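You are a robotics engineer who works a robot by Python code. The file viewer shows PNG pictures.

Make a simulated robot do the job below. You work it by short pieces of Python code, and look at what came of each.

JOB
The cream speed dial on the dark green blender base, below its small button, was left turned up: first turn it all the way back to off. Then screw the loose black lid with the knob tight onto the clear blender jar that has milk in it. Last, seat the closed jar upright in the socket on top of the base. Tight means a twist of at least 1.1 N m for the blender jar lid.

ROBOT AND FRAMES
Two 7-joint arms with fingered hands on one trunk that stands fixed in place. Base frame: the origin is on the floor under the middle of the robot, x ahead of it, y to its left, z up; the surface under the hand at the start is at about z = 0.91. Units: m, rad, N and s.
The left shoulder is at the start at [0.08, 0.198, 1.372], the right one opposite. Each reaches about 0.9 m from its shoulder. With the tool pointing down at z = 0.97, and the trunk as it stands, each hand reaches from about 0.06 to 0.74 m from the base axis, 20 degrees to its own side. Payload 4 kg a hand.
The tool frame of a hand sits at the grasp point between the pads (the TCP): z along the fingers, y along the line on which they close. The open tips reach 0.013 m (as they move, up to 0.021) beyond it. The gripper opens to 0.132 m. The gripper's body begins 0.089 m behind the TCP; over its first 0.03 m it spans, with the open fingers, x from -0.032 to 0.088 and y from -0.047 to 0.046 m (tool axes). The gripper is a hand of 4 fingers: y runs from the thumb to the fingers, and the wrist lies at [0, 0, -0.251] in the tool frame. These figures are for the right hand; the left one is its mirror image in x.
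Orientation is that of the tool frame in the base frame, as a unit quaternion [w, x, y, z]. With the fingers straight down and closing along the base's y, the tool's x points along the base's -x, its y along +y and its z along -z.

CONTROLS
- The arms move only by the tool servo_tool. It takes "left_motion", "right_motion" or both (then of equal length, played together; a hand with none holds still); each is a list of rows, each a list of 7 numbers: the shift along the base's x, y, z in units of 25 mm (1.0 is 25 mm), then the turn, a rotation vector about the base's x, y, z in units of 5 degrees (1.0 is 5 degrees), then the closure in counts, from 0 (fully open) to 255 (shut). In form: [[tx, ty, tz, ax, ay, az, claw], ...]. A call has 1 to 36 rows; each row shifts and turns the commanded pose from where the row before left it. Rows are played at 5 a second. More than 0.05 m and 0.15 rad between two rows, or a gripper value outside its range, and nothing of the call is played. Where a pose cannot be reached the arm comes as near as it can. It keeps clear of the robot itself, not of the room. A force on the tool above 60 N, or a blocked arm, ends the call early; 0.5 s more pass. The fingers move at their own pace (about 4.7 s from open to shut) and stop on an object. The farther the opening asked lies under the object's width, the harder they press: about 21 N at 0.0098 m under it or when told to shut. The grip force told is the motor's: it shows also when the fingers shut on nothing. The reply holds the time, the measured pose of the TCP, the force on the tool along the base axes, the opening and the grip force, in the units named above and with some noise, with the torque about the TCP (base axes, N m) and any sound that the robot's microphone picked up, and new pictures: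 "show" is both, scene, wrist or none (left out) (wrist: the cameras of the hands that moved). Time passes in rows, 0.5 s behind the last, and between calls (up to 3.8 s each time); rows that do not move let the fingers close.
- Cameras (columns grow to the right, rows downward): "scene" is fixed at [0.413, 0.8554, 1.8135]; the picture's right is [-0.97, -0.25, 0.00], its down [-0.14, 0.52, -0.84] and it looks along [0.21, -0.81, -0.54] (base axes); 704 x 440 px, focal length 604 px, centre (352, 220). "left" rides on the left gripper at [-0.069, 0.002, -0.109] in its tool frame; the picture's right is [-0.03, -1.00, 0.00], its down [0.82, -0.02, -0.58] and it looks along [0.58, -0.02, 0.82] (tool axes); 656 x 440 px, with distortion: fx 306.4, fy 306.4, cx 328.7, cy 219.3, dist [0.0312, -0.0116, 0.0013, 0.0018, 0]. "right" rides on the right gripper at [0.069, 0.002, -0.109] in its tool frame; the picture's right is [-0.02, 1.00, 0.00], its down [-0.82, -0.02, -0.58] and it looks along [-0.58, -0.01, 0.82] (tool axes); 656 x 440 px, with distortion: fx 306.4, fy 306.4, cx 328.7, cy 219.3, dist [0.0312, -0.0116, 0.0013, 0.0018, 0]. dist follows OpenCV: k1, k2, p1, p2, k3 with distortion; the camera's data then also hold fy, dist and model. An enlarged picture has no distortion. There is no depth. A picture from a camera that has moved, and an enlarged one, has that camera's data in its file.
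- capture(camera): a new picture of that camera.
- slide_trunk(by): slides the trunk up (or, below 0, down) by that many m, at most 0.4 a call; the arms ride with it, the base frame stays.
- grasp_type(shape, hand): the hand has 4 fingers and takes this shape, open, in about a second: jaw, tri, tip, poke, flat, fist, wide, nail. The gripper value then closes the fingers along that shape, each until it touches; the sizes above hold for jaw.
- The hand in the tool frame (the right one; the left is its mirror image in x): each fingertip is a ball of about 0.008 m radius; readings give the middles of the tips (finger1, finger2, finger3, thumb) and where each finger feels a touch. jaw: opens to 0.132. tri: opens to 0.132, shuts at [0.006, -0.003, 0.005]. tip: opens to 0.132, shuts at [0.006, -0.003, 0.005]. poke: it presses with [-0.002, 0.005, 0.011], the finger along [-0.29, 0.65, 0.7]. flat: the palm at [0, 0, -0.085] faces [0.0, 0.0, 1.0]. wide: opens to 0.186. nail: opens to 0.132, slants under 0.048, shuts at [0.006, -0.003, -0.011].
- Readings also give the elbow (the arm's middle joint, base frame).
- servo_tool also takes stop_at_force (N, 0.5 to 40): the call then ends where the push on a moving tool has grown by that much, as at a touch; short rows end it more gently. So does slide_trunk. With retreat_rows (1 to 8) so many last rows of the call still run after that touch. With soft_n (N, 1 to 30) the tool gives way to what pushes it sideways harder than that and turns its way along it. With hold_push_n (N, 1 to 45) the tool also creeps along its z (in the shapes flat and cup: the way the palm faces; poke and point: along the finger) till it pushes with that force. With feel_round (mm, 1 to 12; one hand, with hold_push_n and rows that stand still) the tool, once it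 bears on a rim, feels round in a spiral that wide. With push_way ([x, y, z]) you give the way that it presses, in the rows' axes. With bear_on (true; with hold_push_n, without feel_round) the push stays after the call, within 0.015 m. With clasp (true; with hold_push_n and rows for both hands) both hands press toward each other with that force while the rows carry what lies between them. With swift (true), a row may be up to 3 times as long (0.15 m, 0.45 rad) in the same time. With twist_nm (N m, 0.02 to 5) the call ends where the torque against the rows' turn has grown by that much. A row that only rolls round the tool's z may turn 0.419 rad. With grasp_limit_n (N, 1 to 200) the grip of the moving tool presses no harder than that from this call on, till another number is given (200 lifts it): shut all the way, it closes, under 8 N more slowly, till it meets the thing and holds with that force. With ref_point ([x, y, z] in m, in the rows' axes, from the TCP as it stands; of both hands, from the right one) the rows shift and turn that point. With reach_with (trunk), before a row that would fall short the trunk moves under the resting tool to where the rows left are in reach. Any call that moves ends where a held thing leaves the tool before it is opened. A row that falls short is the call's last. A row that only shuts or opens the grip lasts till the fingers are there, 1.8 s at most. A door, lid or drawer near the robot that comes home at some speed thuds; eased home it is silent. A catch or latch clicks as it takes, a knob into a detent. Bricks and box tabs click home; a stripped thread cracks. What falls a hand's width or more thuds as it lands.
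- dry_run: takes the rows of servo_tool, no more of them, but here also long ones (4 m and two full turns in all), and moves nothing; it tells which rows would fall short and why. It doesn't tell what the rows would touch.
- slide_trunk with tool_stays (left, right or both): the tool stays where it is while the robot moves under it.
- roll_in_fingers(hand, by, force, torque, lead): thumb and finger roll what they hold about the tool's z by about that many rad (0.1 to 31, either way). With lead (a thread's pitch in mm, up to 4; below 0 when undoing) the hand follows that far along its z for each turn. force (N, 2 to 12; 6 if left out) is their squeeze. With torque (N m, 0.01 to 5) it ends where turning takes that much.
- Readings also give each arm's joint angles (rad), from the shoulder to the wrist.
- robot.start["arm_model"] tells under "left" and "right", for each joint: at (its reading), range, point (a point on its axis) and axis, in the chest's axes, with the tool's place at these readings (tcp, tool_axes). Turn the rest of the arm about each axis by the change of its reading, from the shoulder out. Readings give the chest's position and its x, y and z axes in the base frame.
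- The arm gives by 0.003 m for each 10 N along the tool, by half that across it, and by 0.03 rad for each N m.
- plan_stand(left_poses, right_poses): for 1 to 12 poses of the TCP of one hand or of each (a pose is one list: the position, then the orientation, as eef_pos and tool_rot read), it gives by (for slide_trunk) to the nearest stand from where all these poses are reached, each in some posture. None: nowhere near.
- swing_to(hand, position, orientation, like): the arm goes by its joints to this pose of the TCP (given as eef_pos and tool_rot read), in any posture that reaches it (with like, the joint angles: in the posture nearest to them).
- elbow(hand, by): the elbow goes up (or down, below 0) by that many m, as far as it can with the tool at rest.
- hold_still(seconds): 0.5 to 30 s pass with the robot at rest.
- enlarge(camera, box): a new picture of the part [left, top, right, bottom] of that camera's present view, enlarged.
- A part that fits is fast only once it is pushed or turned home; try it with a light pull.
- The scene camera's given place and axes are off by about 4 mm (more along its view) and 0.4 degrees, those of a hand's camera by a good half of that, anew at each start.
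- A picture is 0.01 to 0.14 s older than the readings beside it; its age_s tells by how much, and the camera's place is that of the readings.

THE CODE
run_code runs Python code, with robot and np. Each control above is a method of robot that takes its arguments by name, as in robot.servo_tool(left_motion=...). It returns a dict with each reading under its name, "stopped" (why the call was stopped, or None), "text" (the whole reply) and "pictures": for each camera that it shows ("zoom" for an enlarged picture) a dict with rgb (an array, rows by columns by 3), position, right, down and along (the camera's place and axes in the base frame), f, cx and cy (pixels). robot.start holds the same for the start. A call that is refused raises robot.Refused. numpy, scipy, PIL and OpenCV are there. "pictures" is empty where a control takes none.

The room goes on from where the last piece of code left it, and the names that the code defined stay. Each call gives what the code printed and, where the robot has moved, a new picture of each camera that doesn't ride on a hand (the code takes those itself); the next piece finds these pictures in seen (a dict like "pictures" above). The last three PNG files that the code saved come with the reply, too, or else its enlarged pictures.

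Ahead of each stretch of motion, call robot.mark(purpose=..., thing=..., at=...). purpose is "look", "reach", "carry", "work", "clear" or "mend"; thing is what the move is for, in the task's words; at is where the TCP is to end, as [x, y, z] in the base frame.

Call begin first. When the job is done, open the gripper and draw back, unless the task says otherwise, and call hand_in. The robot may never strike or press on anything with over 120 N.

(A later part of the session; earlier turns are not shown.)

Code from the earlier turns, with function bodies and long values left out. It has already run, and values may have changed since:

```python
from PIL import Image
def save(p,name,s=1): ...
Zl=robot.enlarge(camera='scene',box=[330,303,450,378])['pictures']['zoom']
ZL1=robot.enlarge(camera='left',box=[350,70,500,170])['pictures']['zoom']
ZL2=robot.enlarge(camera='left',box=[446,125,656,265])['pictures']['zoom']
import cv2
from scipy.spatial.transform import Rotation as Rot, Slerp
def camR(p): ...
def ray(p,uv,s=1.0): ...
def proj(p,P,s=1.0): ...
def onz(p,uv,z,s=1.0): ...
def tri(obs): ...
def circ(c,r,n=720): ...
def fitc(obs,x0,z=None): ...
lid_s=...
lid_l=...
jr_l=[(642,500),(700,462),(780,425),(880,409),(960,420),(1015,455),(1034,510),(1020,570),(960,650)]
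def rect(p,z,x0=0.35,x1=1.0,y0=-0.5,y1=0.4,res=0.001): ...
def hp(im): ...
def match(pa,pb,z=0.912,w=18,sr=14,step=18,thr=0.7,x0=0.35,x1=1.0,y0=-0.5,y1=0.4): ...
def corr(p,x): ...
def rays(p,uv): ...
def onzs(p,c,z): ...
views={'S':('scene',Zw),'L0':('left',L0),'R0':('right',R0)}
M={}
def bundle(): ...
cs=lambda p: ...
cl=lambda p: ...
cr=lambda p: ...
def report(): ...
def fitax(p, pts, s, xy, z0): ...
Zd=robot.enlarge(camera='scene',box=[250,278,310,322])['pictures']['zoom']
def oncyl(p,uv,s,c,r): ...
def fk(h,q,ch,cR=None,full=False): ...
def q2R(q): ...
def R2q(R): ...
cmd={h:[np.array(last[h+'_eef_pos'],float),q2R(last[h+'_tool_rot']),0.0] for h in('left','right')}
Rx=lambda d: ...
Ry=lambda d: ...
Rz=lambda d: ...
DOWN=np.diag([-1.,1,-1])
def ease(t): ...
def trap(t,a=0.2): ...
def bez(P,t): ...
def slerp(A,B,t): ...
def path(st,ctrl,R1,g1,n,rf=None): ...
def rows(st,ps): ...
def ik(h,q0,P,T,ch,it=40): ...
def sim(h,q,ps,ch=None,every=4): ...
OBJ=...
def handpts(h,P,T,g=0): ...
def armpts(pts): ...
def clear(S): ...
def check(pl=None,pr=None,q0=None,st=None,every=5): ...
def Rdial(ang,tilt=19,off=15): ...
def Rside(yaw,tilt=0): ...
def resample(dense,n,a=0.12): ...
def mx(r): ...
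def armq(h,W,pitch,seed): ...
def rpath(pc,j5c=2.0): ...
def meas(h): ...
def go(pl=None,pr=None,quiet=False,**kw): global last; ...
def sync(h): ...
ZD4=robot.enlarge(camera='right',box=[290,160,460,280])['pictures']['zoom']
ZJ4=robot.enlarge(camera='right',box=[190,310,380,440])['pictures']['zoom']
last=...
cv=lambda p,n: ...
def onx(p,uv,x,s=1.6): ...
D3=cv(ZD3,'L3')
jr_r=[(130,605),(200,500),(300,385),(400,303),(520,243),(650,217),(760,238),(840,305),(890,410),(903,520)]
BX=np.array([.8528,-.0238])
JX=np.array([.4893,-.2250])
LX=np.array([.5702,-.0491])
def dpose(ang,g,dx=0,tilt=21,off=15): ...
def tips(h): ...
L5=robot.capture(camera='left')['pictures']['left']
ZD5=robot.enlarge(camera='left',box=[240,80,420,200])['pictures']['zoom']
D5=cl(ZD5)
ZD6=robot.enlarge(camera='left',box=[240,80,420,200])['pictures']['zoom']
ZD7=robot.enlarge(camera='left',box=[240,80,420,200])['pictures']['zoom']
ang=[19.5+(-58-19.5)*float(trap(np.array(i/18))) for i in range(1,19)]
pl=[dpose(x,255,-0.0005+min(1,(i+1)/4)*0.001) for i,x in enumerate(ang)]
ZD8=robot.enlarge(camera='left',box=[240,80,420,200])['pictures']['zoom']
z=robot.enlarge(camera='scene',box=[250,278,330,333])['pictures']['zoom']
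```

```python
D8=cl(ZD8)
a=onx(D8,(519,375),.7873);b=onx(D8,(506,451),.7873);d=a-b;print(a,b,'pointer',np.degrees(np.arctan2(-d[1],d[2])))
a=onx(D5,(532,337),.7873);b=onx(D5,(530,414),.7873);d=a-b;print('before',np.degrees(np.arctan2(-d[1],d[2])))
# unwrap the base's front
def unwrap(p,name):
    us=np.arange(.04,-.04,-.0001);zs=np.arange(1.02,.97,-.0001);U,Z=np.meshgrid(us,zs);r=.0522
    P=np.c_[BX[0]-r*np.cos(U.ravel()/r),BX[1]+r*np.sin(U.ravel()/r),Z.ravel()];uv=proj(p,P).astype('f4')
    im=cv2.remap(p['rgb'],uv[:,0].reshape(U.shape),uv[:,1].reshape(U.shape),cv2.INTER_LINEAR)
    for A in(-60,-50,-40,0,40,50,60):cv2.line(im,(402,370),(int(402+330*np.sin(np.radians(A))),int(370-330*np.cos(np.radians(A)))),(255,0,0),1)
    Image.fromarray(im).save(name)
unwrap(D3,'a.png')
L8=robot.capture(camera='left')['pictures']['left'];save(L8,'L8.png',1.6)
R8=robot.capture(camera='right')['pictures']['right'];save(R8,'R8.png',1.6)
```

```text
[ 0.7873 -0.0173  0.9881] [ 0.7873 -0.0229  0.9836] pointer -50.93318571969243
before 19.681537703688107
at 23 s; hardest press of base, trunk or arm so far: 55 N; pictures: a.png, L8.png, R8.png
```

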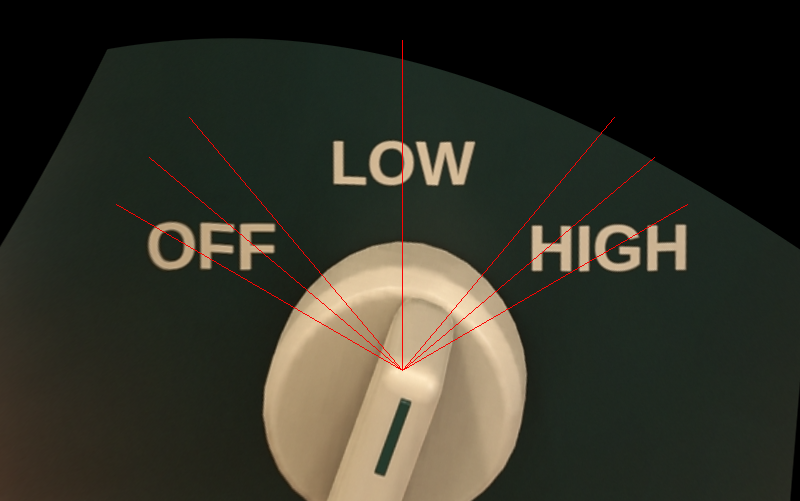

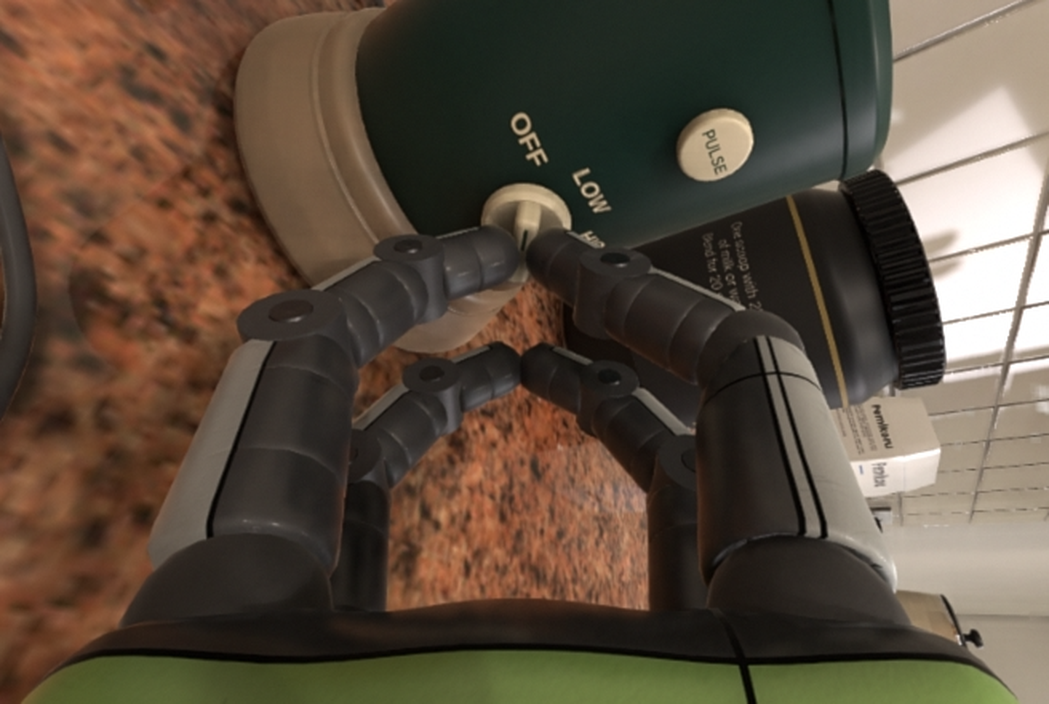

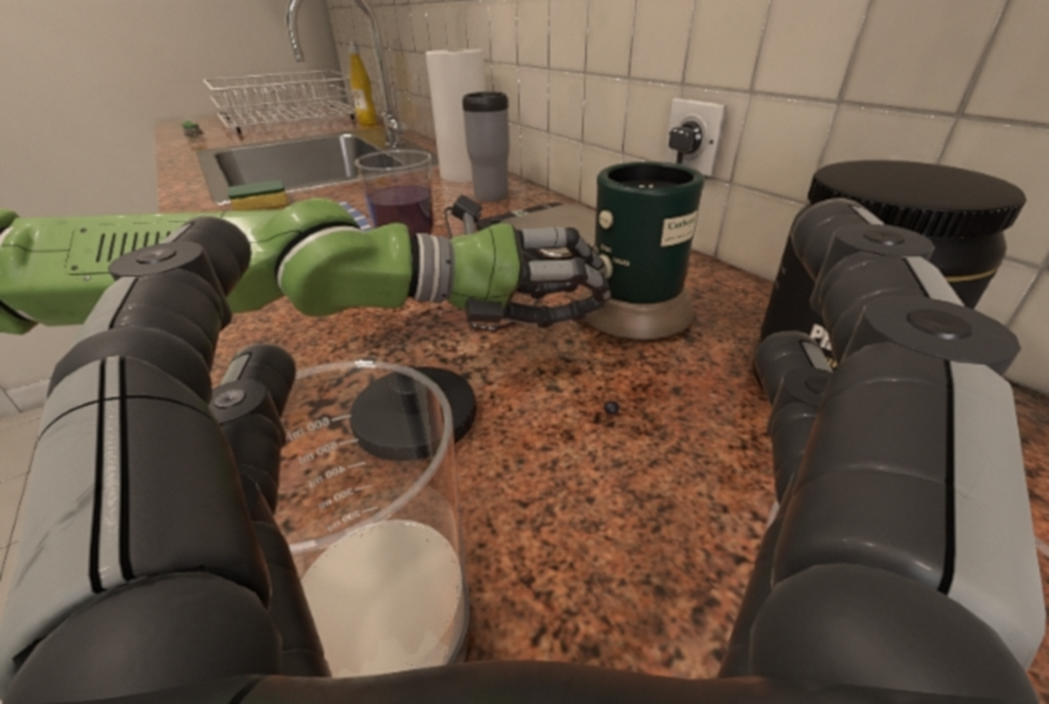

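```python
pl=[dpose(x,255,0.0005) for x in(-60,-63,-66,-68,-69)]
print(robot.dry_run(left_motion=rows(cmd['left'],pl))['text'][:100])
robot.mark(purpose='work',thing='cream speed dial',at=[float(v) for v in pl[-1][0]])
go(pl,twist_nm=0.2)
ZD9=robot.enlarge(camera='left',box=[240,80,420,200])['pictures']['zoom'];save(ZD9,'ZD9.png',1.6)
z=robot.enlarge(camera='scene',box=[250,278,330,333])['pictures']['zoom'];save(z,'z.png',1.4)
```

```text
every row is in reach
left fingertips at the last pose, as now bent (base frame): [[0.788, -0.022, 0
time: 24.9
left_eef_pos: [0.7751, -0.0397, 0.9791]
left_tool_rot: [0.452, -0.353, 0.694, -0.435]
left_wrist_force: [-7.8, 0.0, 0.9]
left_wrist_torque: [0.06, -0.08, 0.09]
left_width: 0.0064
left_grip_force: 5.0
left_shape: tip
left_fingertips: [[-0.0179, 0.0093, 0.004], [0.0179, 0.0063, 0.0042], [0.0185, -0.0062, 0.0036], [-0.0178, -0.0081, 0.0042]]
left_touch: [[-0.0183, 0.0036, 0.0071], -, -, [-0.0217, -0.0055, 0.008]]
left_joint angles: [-0.347, 0.314, 0.318, 0.864, 2.723, 0.164, 0.007]
left_elbow: [0.2475, 0.1357, 1.0967]
right_eef_pos: [0.5395, -0.2919, 1.1413]
right_tool_rot: [-0.344, 0.618, 0.342, 0.619]
right_wrist_force: [0.4, -0.5, -0.3]
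right_wrist_torque: [0.04, -0.02, 0.0]
right_width: 0.1316
right_grip_force: 0.0
right_shape: jaw
right_fingertips: [[0.0174, 0.0741, 0.0048], [-0.018, 0.0741, 0.0052], [-0.0174, -0.0736, 0.0052], [0.0179, -0.0745, 0.0053]]
right_joint angles: [0.766, -0.157, 1.157, 0.689, 2.393, -2.22, 0.909]
right_elbow: [0.1783, -0.2909, 1.143]
left joints allow a turn about the tool's z of: [5.585, -3.142]
trunk travel left (down, up): [-0.777, 0.063]
chest position: [0.0104, -0.0006, 1.3681]
chest axes: [[1.0, -0.0001, -0.0072], [0.0002, 1.0, 0.0008], [0.0072, -0.0008, 1.0]]
hardest press of base, trunk or arm so far: 55 N
stops so far: 1
stopped: None
left meas-cmd [-0.0031 -0.0013  0.0008] [0.0268 0.1218 0.3125]
at 25 s; hardest press of base, trunk or arm so far: 55 N; pictures: scene, ZD9.png, z.png
```

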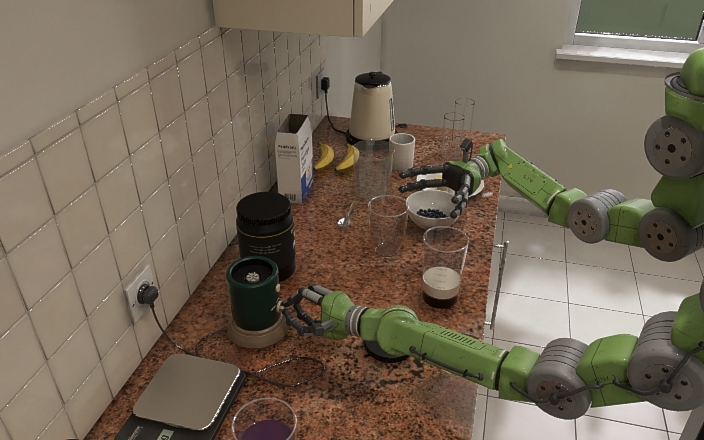

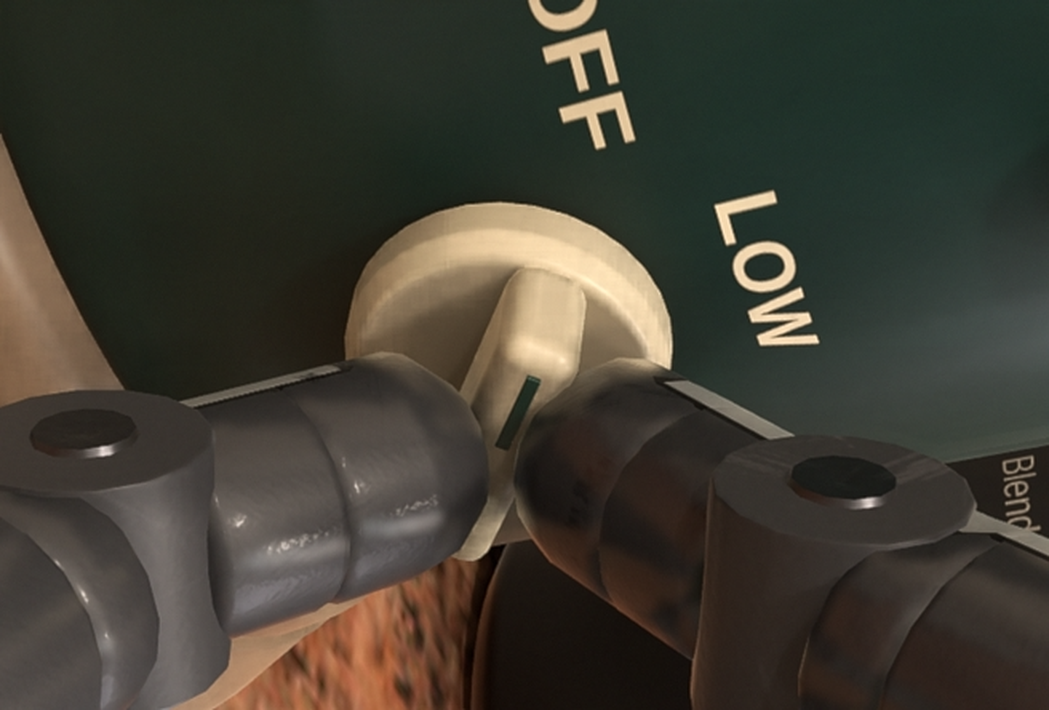

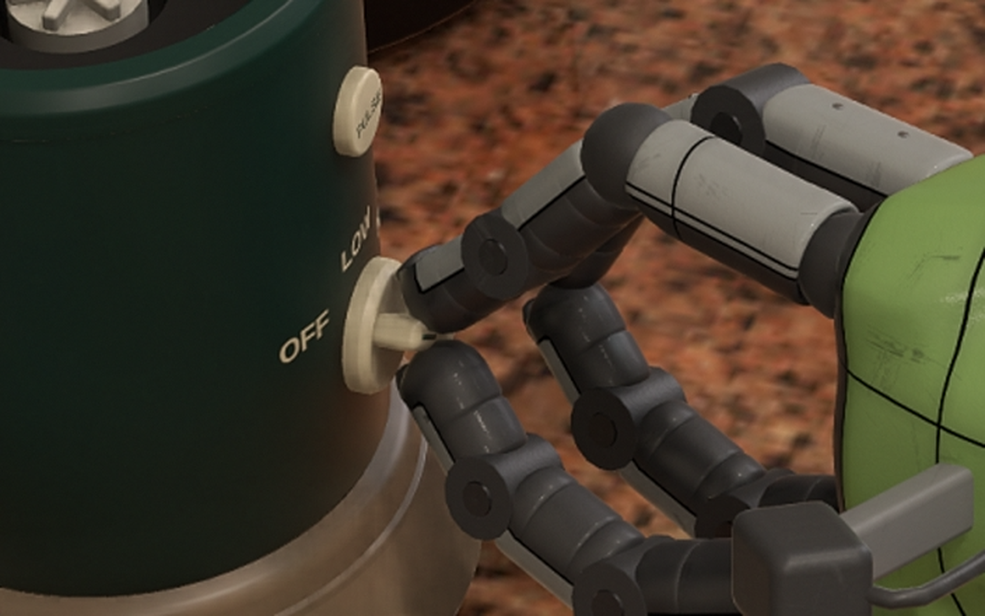

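```python
D9=cl(ZD9);a=onx(D9,(534,378),.7873);b=onx(D9,(502,447),.7873);d=a-b;print('pointer',np.degrees(np.arctan2(-d[1],d[2])))
ch=np.array(last['chest position']);qn=np.array(last['right_joint angles'])
sync('right')
for yaw in(58,64,70):
  for dz in(0,0.05):
    Rj=Rside(yaw);JG=np.r_[JX,1.005];jp=JG-0.055*Rj[:,2]
    pr=path(cmd['right'],[jp+[0,0,.135],jp+[0,0,.135],jp],Rj,0,12);pr+=path(pr[-1],[JG],Rj,0,4)
    q,e=ik('right',qn,*cmd['right'][:2],ch+[0,0,dz])
    print(yaw,dz);sim('right',q,pr,ch+[0,0,dz],every=4)
```

```text
pointer -50.554186690654966
58 0
3 [ 0.83 -0.39  1.28  0.82  2.47 -2.33  1.01] err 0.0000 tcp [ 0.488 -0.279  1.137] j3 [ 0.04 -0.15  1.2 ] el [ 0.15 -0.27  1.13] wr [ 0.36 -0.49  1.14]
7 [ 0.87 -0.46  1.24  0.83  2.5  -2.41  0.96] err 0.0000 tcp [ 0.462 -0.272  1.092] j3 [ 0.04 -0.14  1.21] el [ 0.13 -0.25  1.12] wr [ 0.33 -0.49  1.09]
11 [ 0.87 -0.34  1.03  0.7   2.42 -2.4   0.72] err 0.0000 tcp [ 0.46  -0.272  1.005] j3 [ 0.05 -0.16  1.2 ] el [ 0.14 -0.26  1.1 ] wr [ 0.33 -0.48  1.  ]
15 [ 0.73 -0.39  1.02  0.77  2.29 -2.16  0.58] err 0.0000 tcp [ 0.489 -0.225  1.005] j3 [ 0.04 -0.16  1.2 ] el [ 0.14 -0.24  1.09] wr [ 0.36 -0.44  1.  ]
58 0.05
3 [ 0.83 -0.35  1.18  0.76  2.44 -2.34  0.89] err 0.0000 tcp [ 0.488 -0.279  1.137] j3 [ 0.05 -0.16  1.25] el [ 0.15 -0.27  1.17] wr [ 0.36 -0.49  1.14]
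7 [ 0.87 -0.4   1.13  0.75  2.46 -2.41  0.82] err 0.0000 tcp [ 0.462 -0.272  1.092] j3 [ 0.05 -0.15  1.26] el [ 0.14 -0.26  1.15] wr [ 0.33 -0.49  1.09]
11 [ 0.87 -0.22  0.87  0.59  2.37 -2.38  0.56] err 0.0000 tcp [ 0.46  -0.272  1.005] j3 [ 0.06 -0.17  1.25] el [ 0.15 -0.27  1.14] wr [ 0.33 -0.48  1.  ]
15 [ 0.73 -0.27  0.87  0.67  2.27 -2.15  0.44] err 0.0000 tcp [ 0.489 -0.225  1.005] j3 [ 0.05 -0.17  1.25] el [ 0.15 -0.25  1.13] wr [ 0.36 -0.44  1.  ]
64 0
3 [ 0.82 -0.33  1.26  0.78  2.5  -2.37  1.04] err 0.0000 tcp [ 0.492 -0.281  1.137] j3 [ 0.05 -0.16  1.2 ] el [ 0.16 -0.27  1.13] wr [ 0.37 -0.5   1.14]
7 [ 0.85 -0.36  1.21  0.74  2.58 -2.51  1.02] err 0.0000 tcp [ 0.467 -0.275  1.092] j3 [ 0.05 -0.15  1.2 ] el [ 0.15 -0.27  1.12] wr [ 0.35 -0.5   1.09]
11 [ 0.84 -0.19  0.97  0.59  2.51 -2.55  0.81] err 0.0000 tcp [ 0.465 -0.274  1.005] j3 [ 0.07 -0.17  1.2 ] el [ 0.16 -0.28  1.1 ] wr [ 0.36 -0.5   1.  ]
15 [ 0.71 -0.27  0.97  0.69  2.37 -2.3   0.66] err 0.0000 tcp [ 0.489 -0.225  1.005] j3 [ 0.05 -0.17  1.2 ] el [ 0.16 -0.26  1.09] wr [ 0.38 -0.45  1.  ]
64 0.05
3 [ 0.82 -0.29  1.16  0.72  2.47 -2.38  0.91] err 0.0000 tcp [ 0.492 -0.281  1.137] j3 [ 0.05 -0.16  1.25] el [ 0.16 -0.27  1.17] wr [ 0.37 -0.5   1.14]
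7 [ 0.85 -0.29  1.1   0.66  2.52 -2.51  0.88] err 0.0000 tcp [ 0.467 -0.275  1.092] j3 [ 0.06 -0.16  1.25] el [ 0.15 -0.27  1.16] wr [ 0.35 -0.5   1.09]
11 [ 0.84 -0.06  0.8   0.49  2.43 -2.52  0.63] err 0.0000 tcp [ 0.465 -0.274  1.005] j3 [ 0.08 -0.19  1.24] el [ 0.17 -0.29  1.14] wr [ 0.36 -0.5   1.  ]
15 [ 0.71 -0.15  0.81  0.6   2.32 -2.29  0.51] err 0.0000 tcp [ 0.489 -0.225  1.005] j3 [ 0.07 -0.18  1.24] el [ 0.17 -0.27  1.13] wr [ 0.38 -0.45  1.  ]
70 0
3 [ 0.81 -0.28  1.24  0.74  2.53 -2.41  1.06] err 0.0000 tcp [ 0.495 -0.282  1.137] j3 [ 0.06 -0.16  1.2 ] el [ 0.16 -0.28  1.13] wr [ 0.38 -0.5   1.14]
7 [ 0.83 -0.25  1.18  0.65  2.66 -2.63  1.1 ] err 0.0000 tcp [ 0.472 -0.277  1.092] j3 [ 0.06 -0.17  1.2 ] el [ 0.16 -0.28  1.13] wr [ 0.37 -0.51  1.09]
11 [ 0.81 -0.04  0.9   0.48  2.63 -2.72  0.91] err 0.0000 tcp [ 0.47  -0.277  1.005] j3 [ 0.08 -0.19  1.19] el [ 0.19 -0.3   1.11] wr [ 0.38 -0.51  1.  ]
15 [ 0.69 -0.14  0.9   0.62  2.46 -2.46  0.75] err 0.0000 tcp [ 0.489 -0.225  1.005] j3 [ 0.07 -0.18  1.19] el [ 0.18 -0.27  1.1 ] wr [ 0.4  -0.46  1.  ]
70 0.05
3 [ 0.81 -0.24  1.14  0.68  2.5  -2.42  0.93] err 0.0000 tcp [ 0.495 -0.282  1.137] j3 [ 0.06 -0.17  1.25] el [ 0.17 -0.28  1.17] wr [ 0.38 -0.5   1.14]
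7 [ 0.83 -0.18  1.06  0.57  2.6  -2.62  0.95] err 0.0000 tcp [ 0.472 -0.277  1.092] j3 [ 0.07 -0.18  1.25] el [ 0.17 -0.29  1.17] wr [ 0.37 -0.51  1.09]
11 [ 0.81  0.1   0.69  0.4   2.51 -2.66  0.7 ] err 0.0000 tcp [ 0.47  -0.277  1.005] j3 [ 0.1  -0.21  1.24] el [ 0.2  -0.32  1.15] wr [ 0.38 -0.51  1.  ]
15 [ 0.69 -0.01  0.72  0.54  2.39 -2.43  0.59] err 0.0000 tcp [ 0.489 -0.225  1.005] j3 [ 0.09 -0.2   1.24] el [ 0.19 -0.28  1.14] wr [ 0.4  -0.46  1.  ]
at 25 s; hardest press of base, trunk or arm so far: 55 N; pictures: none, as the robot has not moved
```

```python
Zo=robot.enlarge(camera='scene',box=[365,160,525,260])['pictures']['zoom'];save(Zo,'Zo.png',1.6)
Zj2=robot.enlarge(camera='scene',box=[375,220,515,312])['pictures']['zoom'];save(Zj2,'Zj2.png',1.6)
ZJ9=robot.enlarge(camera='right',box=[90,205,400,420])['pictures']['zoom'];save(ZJ9,'ZJ9.png',1.6)
R9z=robot.enlarge(camera='right',box=[170,170,530,420])['pictures']['zoom']
views.update({'R9':('right',R9z),'L5':('left',L5),'L8':('left',L8)})
for a,b in[('S','R9'),('R0','R9'),('R3','R9'),('L0','R9'),('S2','L5'),('L3','L5'),('R0','L5'),('R0','L8'),('S2','L8'),('L5','L8')]:
    m=match(views[a][1],views[b][1]);M[a,b]=m
    if m:print(a,b,len(m),np.mean([k[3] for k in m],0),np.std([k[3] for k in m],0))
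ZT,CC,PV=bundle()
```

```text
S R9 236 [-0.0031  0.0039  0.    ] [0.0008 0.0011 0.    ]
R0 R9 201 [-0.002   0.0005  0.    ] [0.0008 0.0005 0.    ]
R3 R9 276 [-0.0007  0.0001  0.    ] [0.001  0.0011 0.    ]
L0 R9 131 [-0.0032 -0.0058  0.    ] [0.0012 0.0025 0.    ]
S2 L5 12 [0.0032 0.0057 0.    ] [0.0032 0.0016 0.    ]
L3 L5 95 [0.0023 0.0032 0.    ] [0.0027 0.0046 0.    ]
R0 L5 26 [-0.0011  0.0063  0.    ] [0.0022 0.0034 0.    ]
R0 L8 43 [0.0022 0.0078 0.    ] [0.0025 0.0038 0.    ]
S2 L8 14 [0.0009 0.0082 0.    ] [0.0016 0.0043 0.    ]
L5 L8 3 [-0.0024 -0.0018  0.    ] [0.0004 0.0002 0.    ]
z 0.9101986841688253 0.0003402242671153038 rms 0.2667204643524673 mm
scene [-0.0008 -0.0027 -0.0029 -0.0049 -0.0013 -0.0012] [0.0009 0.0006 0.0018 0.0003 0.0006 0.0004]
left [ 0.0011  0.001  -0.0068 -0.0005  0.001   0.0021] [0.0004 0.0004 0.0004 0.0008 0.0007 0.0008]
right [0.0006 0.0012 0.0041 0.0031 0.0038 0.0018] [0.0004 0.0003 0.0007 0.0007 0.0007 0.0008]
at 25 s; hardest press of base, trunk or arm so far: 55 N; pictures: Zo.png, Zj2.png, ZJ9.png
```

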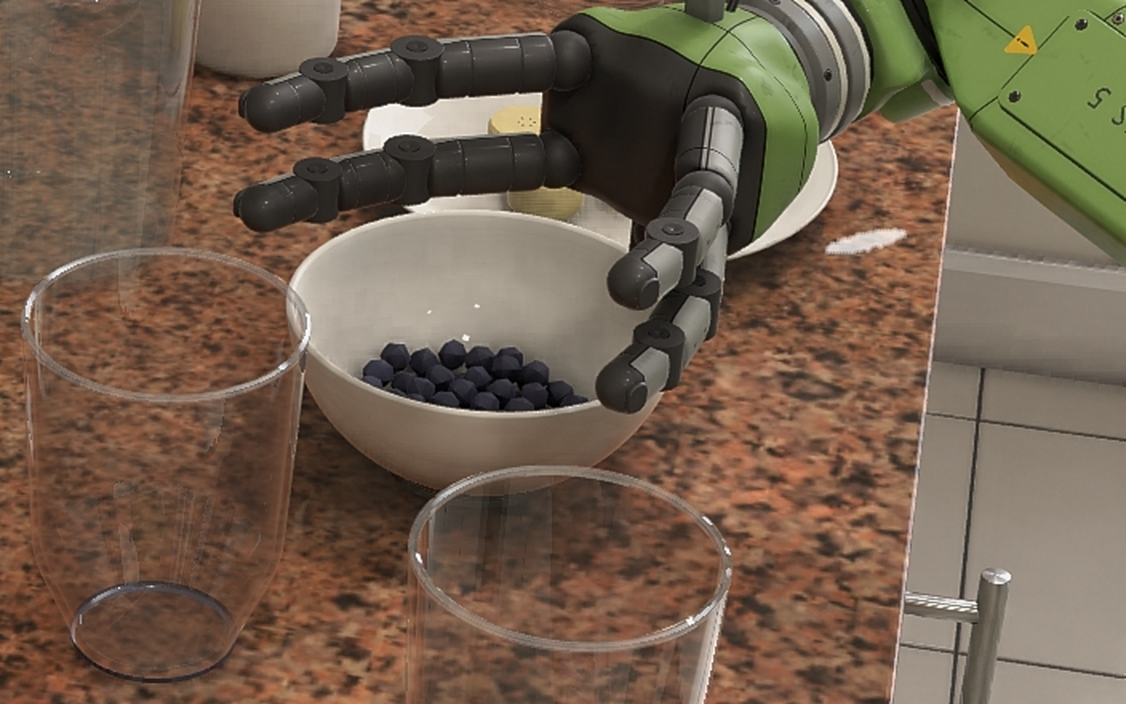

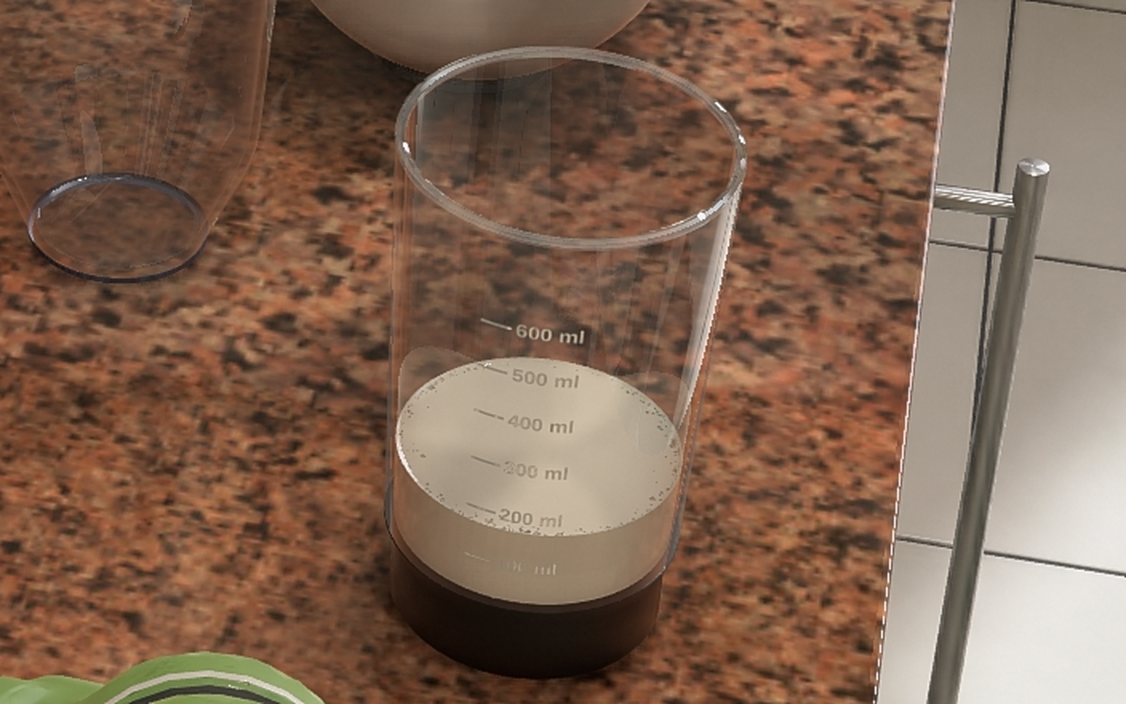

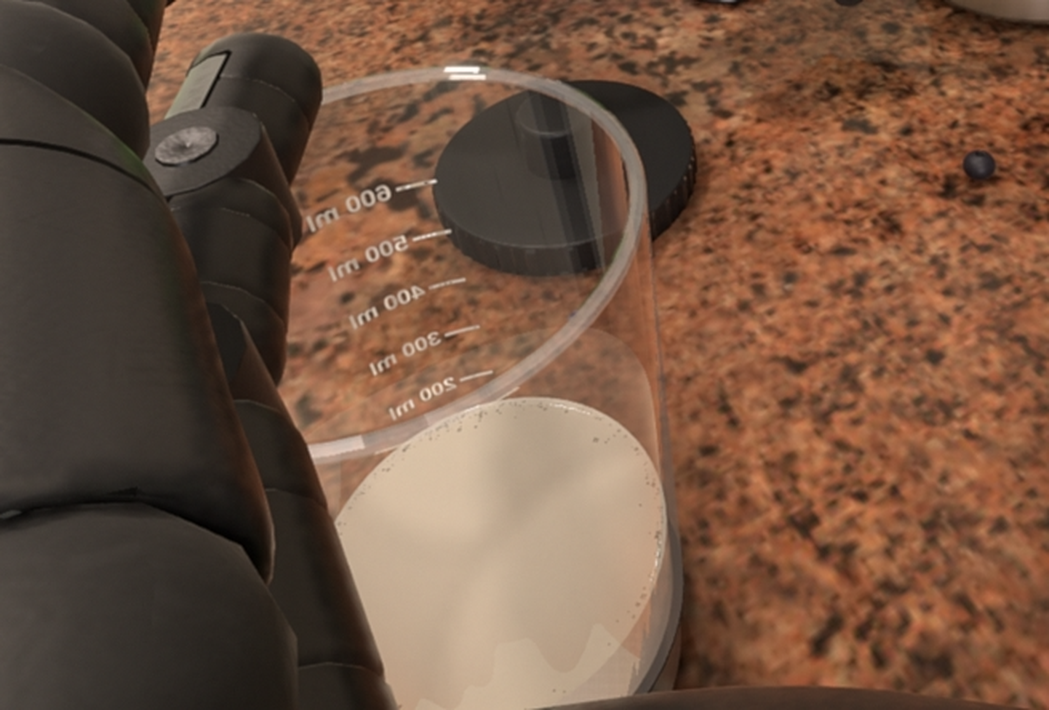

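```python
jr_s2=[(550,47),(470,57),(420,85),(396,130),(412,182),(480,226),(590,249),(680,235),(730,200),(747,155),(725,103),(650,62)]
jr_r9=[(325,90),(390,72),(465,66),(550,78),(615,118),(645,170),(644,230),(612,300),(550,365),(470,412),(390,446),(320,462)]
print('jar rim',fitc([(cs(Zj2),jr_s2,1.6),(cv(ZL2,'L0'),jr_l,1.6),(cv(ZJ4,'R3'),jr_r,1.6),(cv(ZJ9,'R9'),jr_r9,1.6)],[.487,-.223,.05,1.075]))
print('lid top',fitc([(cs(Zl),lid_s,1.6),(cv(ZL1,'L0'),lid_l,1.6)],[.57,-.05,.05,.927]))
for z in(.96,.97,.98):print('bowl',z,fitc([(cs(Zo),[(290,295),(330,243),(400,217),(480,210),(570,222),(620,243),(600,405),(500,419),(400,405),(330,365)],1.6)],[.53,-.5,.07],z=z))
print('bowl foot',onz(cs(Zo),(475,503),ZT,1.6))
OBJ['bowl']=((.535,-.51),.075,.975)
Rj=Rside(68);JG=np.r_[JX,1.005];jp=JG-0.05*Rj[:,2]
st=dpose(-69,255,0.0005);cmd['left']=st
LYAW=180
RL=Rz(LYAW)@DOWN;lpre=np.r_[LX,0.985]
# orientation: pitch down first, roll about the vertical on top of that
R0_=st[1]
ax=np.cross(R0_[:,2],[0,0,-1.]);an=np.arccos(-R0_[2,2]);ax/=np.linalg.norm(ax)
Rm=Rot.from_rotvec(ax*an).as_matrix()@R0_;y0=np.degrees(Rot.from_matrix(Rm@DOWN.T).as_rotvec()[2]);print('yaw after pitching',y0)
def rf(s):
    return Rot.from_rotvec(ax*an*s).as_matrix()@R0_@Rz(-(LYAW-y0)*s)
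N=36
pl=path(st,[st[0]+[-0.12,0,0.0],[0.62,-0.04,1.03],np.r_[LX,1.03],lpre],RL,0,N,rf)
print(mx(rows(st,pl)))
pr=path(cmd['right'],[jp+[0,0,.135],jp+[0,0,.135],jp],Rj,0,N,lambda s:slerp(cmd['right'][1],Rj,min(1,2*s)))
q1=check(pl,pr,every=4)
```

```text
jar rim (array([ 0.4889, -0.2253,  0.0496,  1.0743]), np.float64(0.0006534151061886278))
lid top (array([ 0.5703, -0.0495,  0.0532,  0.9263]), np.float64(0.0005421310665122202))
bowl 0.96 (array([ 0.5518, -0.5483,  0.0766]), np.float64(0.0009853535289086985))
bowl 0.97 (array([ 0.5502, -0.5319,  0.0757]), np.float64(0.0009738604604065561))
bowl 0.98 (array([ 0.5486, -0.5155,  0.0748]), np.float64(0.0009623673919044596))
bowl foot [ 0.545  -0.4895  0.9102]
yaw after pitching 53.59919563626989
(np.float64(0.0129), np.float64(0.09))
l 3 [-0.35  0.2   0.46  0.88  2.86  0.29 -0.11] err 0.000 [ 0.76  -0.038  0.979] el [0.24 0.14 1.09]
r 3 [ 0.77 -0.18  1.18  0.7   2.41 -2.25  0.95] err 0.000 [ 0.532 -0.29   1.141] el [ 0.18 -0.29  1.14]
l 7 [-0.39  0.01  0.65  1.03  2.83  0.64  0.  ] err 0.000 [ 0.715 -0.039  0.984] el [0.21 0.15 1.08]
r 7 [ 0.79 -0.22  1.21  0.71  2.49 -2.35  1.02] err 0.000 [ 0.512 -0.284  1.14 ] el [ 0.17 -0.29  1.13]
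l 11 [-0.42 -0.09  0.8   1.14  2.73  1.05  0.18] err 0.000 [ 0.672 -0.04   0.995] el [0.2  0.15 1.09]
r 11 [ 0.8  -0.25  1.23  0.71  2.57 -2.46  1.09] err 0.000 [ 0.495 -0.279  1.137] el [ 0.17 -0.28  1.14]
l 15 [-0.45 -0.1   0.91  1.15  2.63  1.41  0.36] err 0.000 [ 0.638 -0.041  1.007] el [0.2  0.14 1.1 ]
r 15 [ 0.8  -0.24  1.23  0.68  2.66 -2.58  1.15] err 0.000 [ 0.483 -0.275  1.129] el [ 0.17 -0.28  1.14]
l 19 [-0.47 -0.05  0.99  1.08  2.51  1.74  0.54] err 0.000 [ 0.611 -0.044  1.014] el [0.22 0.13 1.12]
r 19 [ 0.81 -0.24  1.22  0.65  2.7  -2.65  1.17] err 0.000 [ 0.476 -0.273  1.115] el [ 0.17 -0.28  1.13]
l 23 [-0.48  0.05  1.02  0.96  2.41  2.01  0.72] err 0.000 [ 0.591 -0.046  1.015] el [0.24 0.12 1.14]
r 23 [ 0.81 -0.24  1.18  0.64  2.69 -2.66  1.12] err 0.000 [ 0.472 -0.272  1.092] el [ 0.17 -0.28  1.13]
l 27 [-0.48  0.19  0.98  0.8   2.32  2.21  0.92] err 0.000 [ 0.576 -0.048  1.006] el [0.27 0.1  1.16]
r 27 [ 0.81 -0.2   1.09  0.6   2.65 -2.66  1.03] err 0.000 [ 0.471 -0.271  1.058] el [ 0.17 -0.29  1.12]
l 31 [-0.47  0.35  0.88  0.65  2.27  2.32  1.1 ] err 0.000 [ 0.571 -0.049  0.992] el [0.29 0.09 1.18]
r 31 [ 0.81 -0.13  0.97  0.56  2.59 -2.65  0.91] err 0.000 [ 0.471 -0.271  1.02 ] el [ 0.17 -0.29  1.11]
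l 35 [-0.47  0.42  0.83  0.6   2.27  2.35  1.17] err 0.000 [ 0.57  -0.049  0.985] el [0.3  0.09 1.19]
r 35 [ 0.81 -0.1   0.92  0.54  2.57 -2.64  0.86] err 0.000 [ 0.471 -0.271  1.005] el [ 0.18 -0.29  1.11]
{'l-jar': (0.061, 35), 'l-lid': (0.033, 13), 'l-knob': (0.022, 16), 'l-base': (0.001, 0), 'l-foot': (0.025, 0), 'l-top': (0.027, 0), 'r-jar': (0.026, 22), 'r-cup': (0.062, 25), 'r-bowl': (0.029, 34), 'r-top': (0.034, 35)}
at 25 s; hardest press of base, trunk or arm so far: 55 N; pictures: none, as the robot has not moved
```

```python
JX=np.array([.4890,-.2252]);LX=np.array([.5703,-.0494]);OBJ['bowl']=((.549,-.52),.076,.98)
JG=np.r_[JX,1.005];jp=JG-0.05*Rj[:,2]
def rf(s):
    return Rz(60*s*(1-s)**2)@Rot.from_rotvec(ax*an*s).as_matrix()@R0_@Rz(-(LYAW-y0)*s)
N=28
pl=path(st,[st[0]+[-0.10,0,0.015],[0.63,-0.04,1.05],np.r_[LX,1.03],lpre],RL,0,N,rf)
for i,p in enumerate(pl):p[2]=max(0,240-11*i)
pr=path(cmd['right'],[jp+[0,0,.135],jp+[0,0,.135],jp],Rj,0,N,lambda s:slerp(cmd['right'][1],Rj,min(1,2.5*s)))
print(mx(rows(st,pl)))
q1=check(pl,pr,every=4)
t=robot.dry_run(left_motion=rows(cmd['left'],pl),right_motion=rows(cmd['right'],pr))['text'];print(t)
```

```text
(np.float64(0.0151), np.float64(0.1241))
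l 3 [-0.39  0.21  0.41  0.99  2.64  0.43  0.11] err 0.000 [ 0.754 -0.038  0.983] el [0.24 0.14 1.08]
r 3 [ 0.78 -0.18  1.19  0.7   2.44 -2.28  0.97] err 0.000 [ 0.527 -0.288  1.141] el [ 0.18 -0.29  1.14]
l 7 [-0.47  0.07  0.58  1.19  2.52  0.99  0.32] err 0.000 [ 0.699 -0.039  1.   ] el [0.21 0.13 1.08]
r 7 [ 0.79 -0.22  1.22  0.69  2.56 -2.45  1.08] err 0.000 [ 0.502 -0.281  1.139] el [ 0.17 -0.29  1.14]
l 11 [-0.5   0.04  0.72  1.25  2.45  1.48  0.47] err 0.000 [ 0.653 -0.041  1.017] el [0.22 0.13 1.1 ]
r 11 [ 0.8  -0.21  1.23  0.65  2.69 -2.62  1.18] err 0.000 [ 0.484 -0.276  1.131] el [ 0.18 -0.29  1.14]
l 15 [-0.49  0.09  0.81  1.2   2.38  1.89  0.62] err 0.000 [ 0.615 -0.044  1.024] el [0.24 0.12 1.12]
r 15 [ 0.81 -0.24  1.21  0.65  2.7  -2.65  1.16] err 0.000 [ 0.475 -0.273  1.112] el [ 0.17 -0.28  1.13]
l 19 [-0.49  0.19  0.84  1.05  2.29  2.21  0.78] err 0.000 [ 0.586 -0.047  1.017] el [0.26 0.11 1.14]
r 19 [ 0.81 -0.23  1.15  0.62  2.68 -2.66  1.09] err 0.000 [ 0.471 -0.272  1.079] el [ 0.17 -0.28  1.12]
l 23 [-0.48  0.36  0.76  0.84  2.21  2.4   0.99] err 0.000 [ 0.572 -0.049  0.996] el [0.29 0.09 1.16]
r 23 [ 0.81 -0.15  1.    0.57  2.61 -2.65  0.94] err 0.000 [ 0.47  -0.272  1.029] el [ 0.17 -0.29  1.11]
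l 27 [-0.47  0.45  0.69  0.76  2.2   2.44  1.1 ] err 0.000 [ 0.57  -0.049  0.985] el [0.3  0.09 1.17]
r 27 [ 0.81 -0.1   0.92  0.54  2.57 -2.64  0.86] err 0.000 [ 0.47  -0.272  1.005] el [ 0.18 -0.29  1.11]
{'l-jar': (0.059, 23), 'l-lid': (0.038, 0), 'l-knob': (0.031, 13), 'l-base': (0.001, 0), 'l-foot': (0.023, 0), 'l-top': (0.027, 0), 'r-jar': (0.026, 17), 'r-cup': (0.062, 20), 'r-bowl': (0.041, 26), 'r-top': (0.034, 27)}
every row is in reach
left fingertips at the last pose, as now bent (base frame): [[0.553, -0.06, 0.981], [0.589, -0.057, 0.981], [0.589, -0.043, 0.982], [0.553, -0.043, 0.981]]
right fingertips at the last pose, as now bent (base frame): [[0.539, -0.294, 1.023], [0.539, -0.294, 0.987], [0.402, -0.238, 0.986], [0.402, -0.238, 1.022]]
at 25 s; hardest press of base, trunk or arm so far: 55 N; pictures: scene
```

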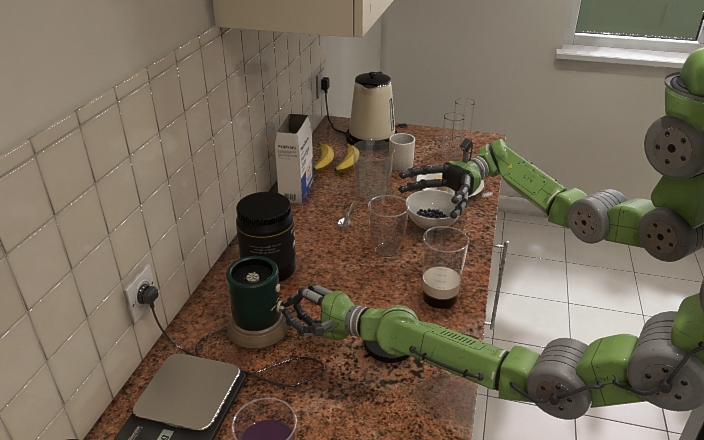

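```python
robot.mark(purpose='reach',thing='black lid with the knob (left hand) and blender jar (right hand)',at=[float(LX[0]),float(LX[1]),0.926])
go(pl,pr,grasp_limit_n=200)
if last['stopped'] is None:
    last=robot.grasp_type(shape='jaw',hand='left');print(last['text'])
L10=robot.capture(camera='left')['pictures']['left'];save(L10,'L10.png',1.6)
R10=robot.capture(camera='right')['pictures']['right'];save(R10,'R10.png',1.6)
ZL10=robot.enlarge(camera='left',box=[170,15,490,230])['pictures']['zoom'];save(ZL10,'ZL10.png',1.6)
```

```text
time: 31.5
left_eef_pos: [0.5702, -0.051, 0.9851]
left_tool_rot: [0.0, 1.0, 0.0, -0.002]
left_wrist_force: [0.0, -0.6, -0.7]
left_wrist_torque: [0.02, 0.02, -0.01]
left_width: 0.1314
left_grip_force: 0.1
left_shape: tip
left_fingertips: [[-0.0179, 0.0743, 0.0048], [0.0179, 0.0741, 0.0044], [0.0185, -0.0742, 0.0053], [-0.0188, -0.0742, 0.0048]]
left_joint angles: [-0.475, 0.454, 0.653, 0.801, 2.196, 2.445, 1.101]
left_elbow: [0.2941, 0.0899, 1.1757]
right_eef_pos: [0.4676, -0.271, 1.0037]
right_tool_rot: [-0.394, 0.587, 0.394, 0.587]
right_wrist_force: [-0.1, 0.2, 0.5]
right_wrist_torque: [0.01, -0.02, 0.04]
right_width: 0.1316
right_grip_force: 0.0
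right_shape: jaw
right_fingertips: [[0.0174, 0.0741, 0.0048], [-0.018, 0.0741, 0.0052], [-0.0174, -0.0736, 0.0052], [0.0179, -0.0745, 0.0053]]
right_joint angles: [0.819, -0.11, 0.918, 0.536, 2.569, -2.642, 0.841]
right_elbow: [0.1681, -0.2894, 1.1128]
left joints allow a turn about the tool's z of: [4.363, -1.92]
right joints allow a turn about the tool's z of: [2.443, -4.014]
trunk travel left (down, up): [-0.777, 0.063]
chest position: [0.012, -0.0008, 1.3693]
chest axes: [[1.0, 0.0, -0.0085], [0.0, 1.0, 0.0011], [0.0085, -0.0011, 1.0]]
hardest press of base, trunk or arm so far: 55 N
stops so far: 1
stopped: None
left meas-cmd [ 0.     -0.0019  0.0001] [-0.      0.2292 -0.    ]
right meas-cmd [-0.0027  0.0006 -0.0013] [ 0.      0.     -0.2602]
time: 32.4
left_eef_pos: [0.5701, -0.0509, 0.9852]
left_tool_rot: [0.0, 1.0, 0.0, -0.002]
left_wrist_force: [0.1, -0.2, 0.2]
left_wrist_torque: [-0.03, 0.03, 0.03]
left_width: 0.1314
left_grip_force: 0.1
left_shape: jaw
left_fingertips: [[-0.0179, 0.0743, 0.0048], [0.0179, 0.0741, 0.0044], [0.0185, -0.0742, 0.0053], [-0.0188, -0.0742, 0.0048]]
left_joint angles: [-0.475, 0.454, 0.653, 0.801, 2.196, 2.445, 1.101]
left_elbow: [0.2941, 0.0899, 1.1757]
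right_eef_pos: [0.4679, -0.2713, 1.0042]
right_tool_rot: [-0.393, 0.586, 0.396, 0.588]
right_wrist_force: [0.3, 0.0, 0.1]
right_wrist_torque: [0.03, 0.04, 0.01]
right_width: 0.1316
right_grip_force: 0.0
right_shape: jaw
right_fingertips: [[0.0174, 0.0741, 0.0048], [-0.018, 0.0741, 0.0052], [-0.0174, -0.0736, 0.0052], [0.0179, -0.0745, 0.0053]]
right_joint angles: [0.819, -0.108, 0.918, 0.536, 2.569, -2.642, 0.841]
right_elbow: [0.1658, -0.2899, 1.1112]
trunk travel left (down, up): [-0.777, 0.063]
chest position: [0.0119, -0.0008, 1.3693]
chest axes: [[1.0, 0.0, -0.0084], [0.0, 1.0, 0.0011], [0.0084, -0.0011, 1.0]]
hardest press of base, trunk or arm so far: 55 N
stops so far: 1
at 32 s; hardest press of base, trunk or arm so far: 55 N; pictures: scene, L10.png, R10.png, ZL10.png
```

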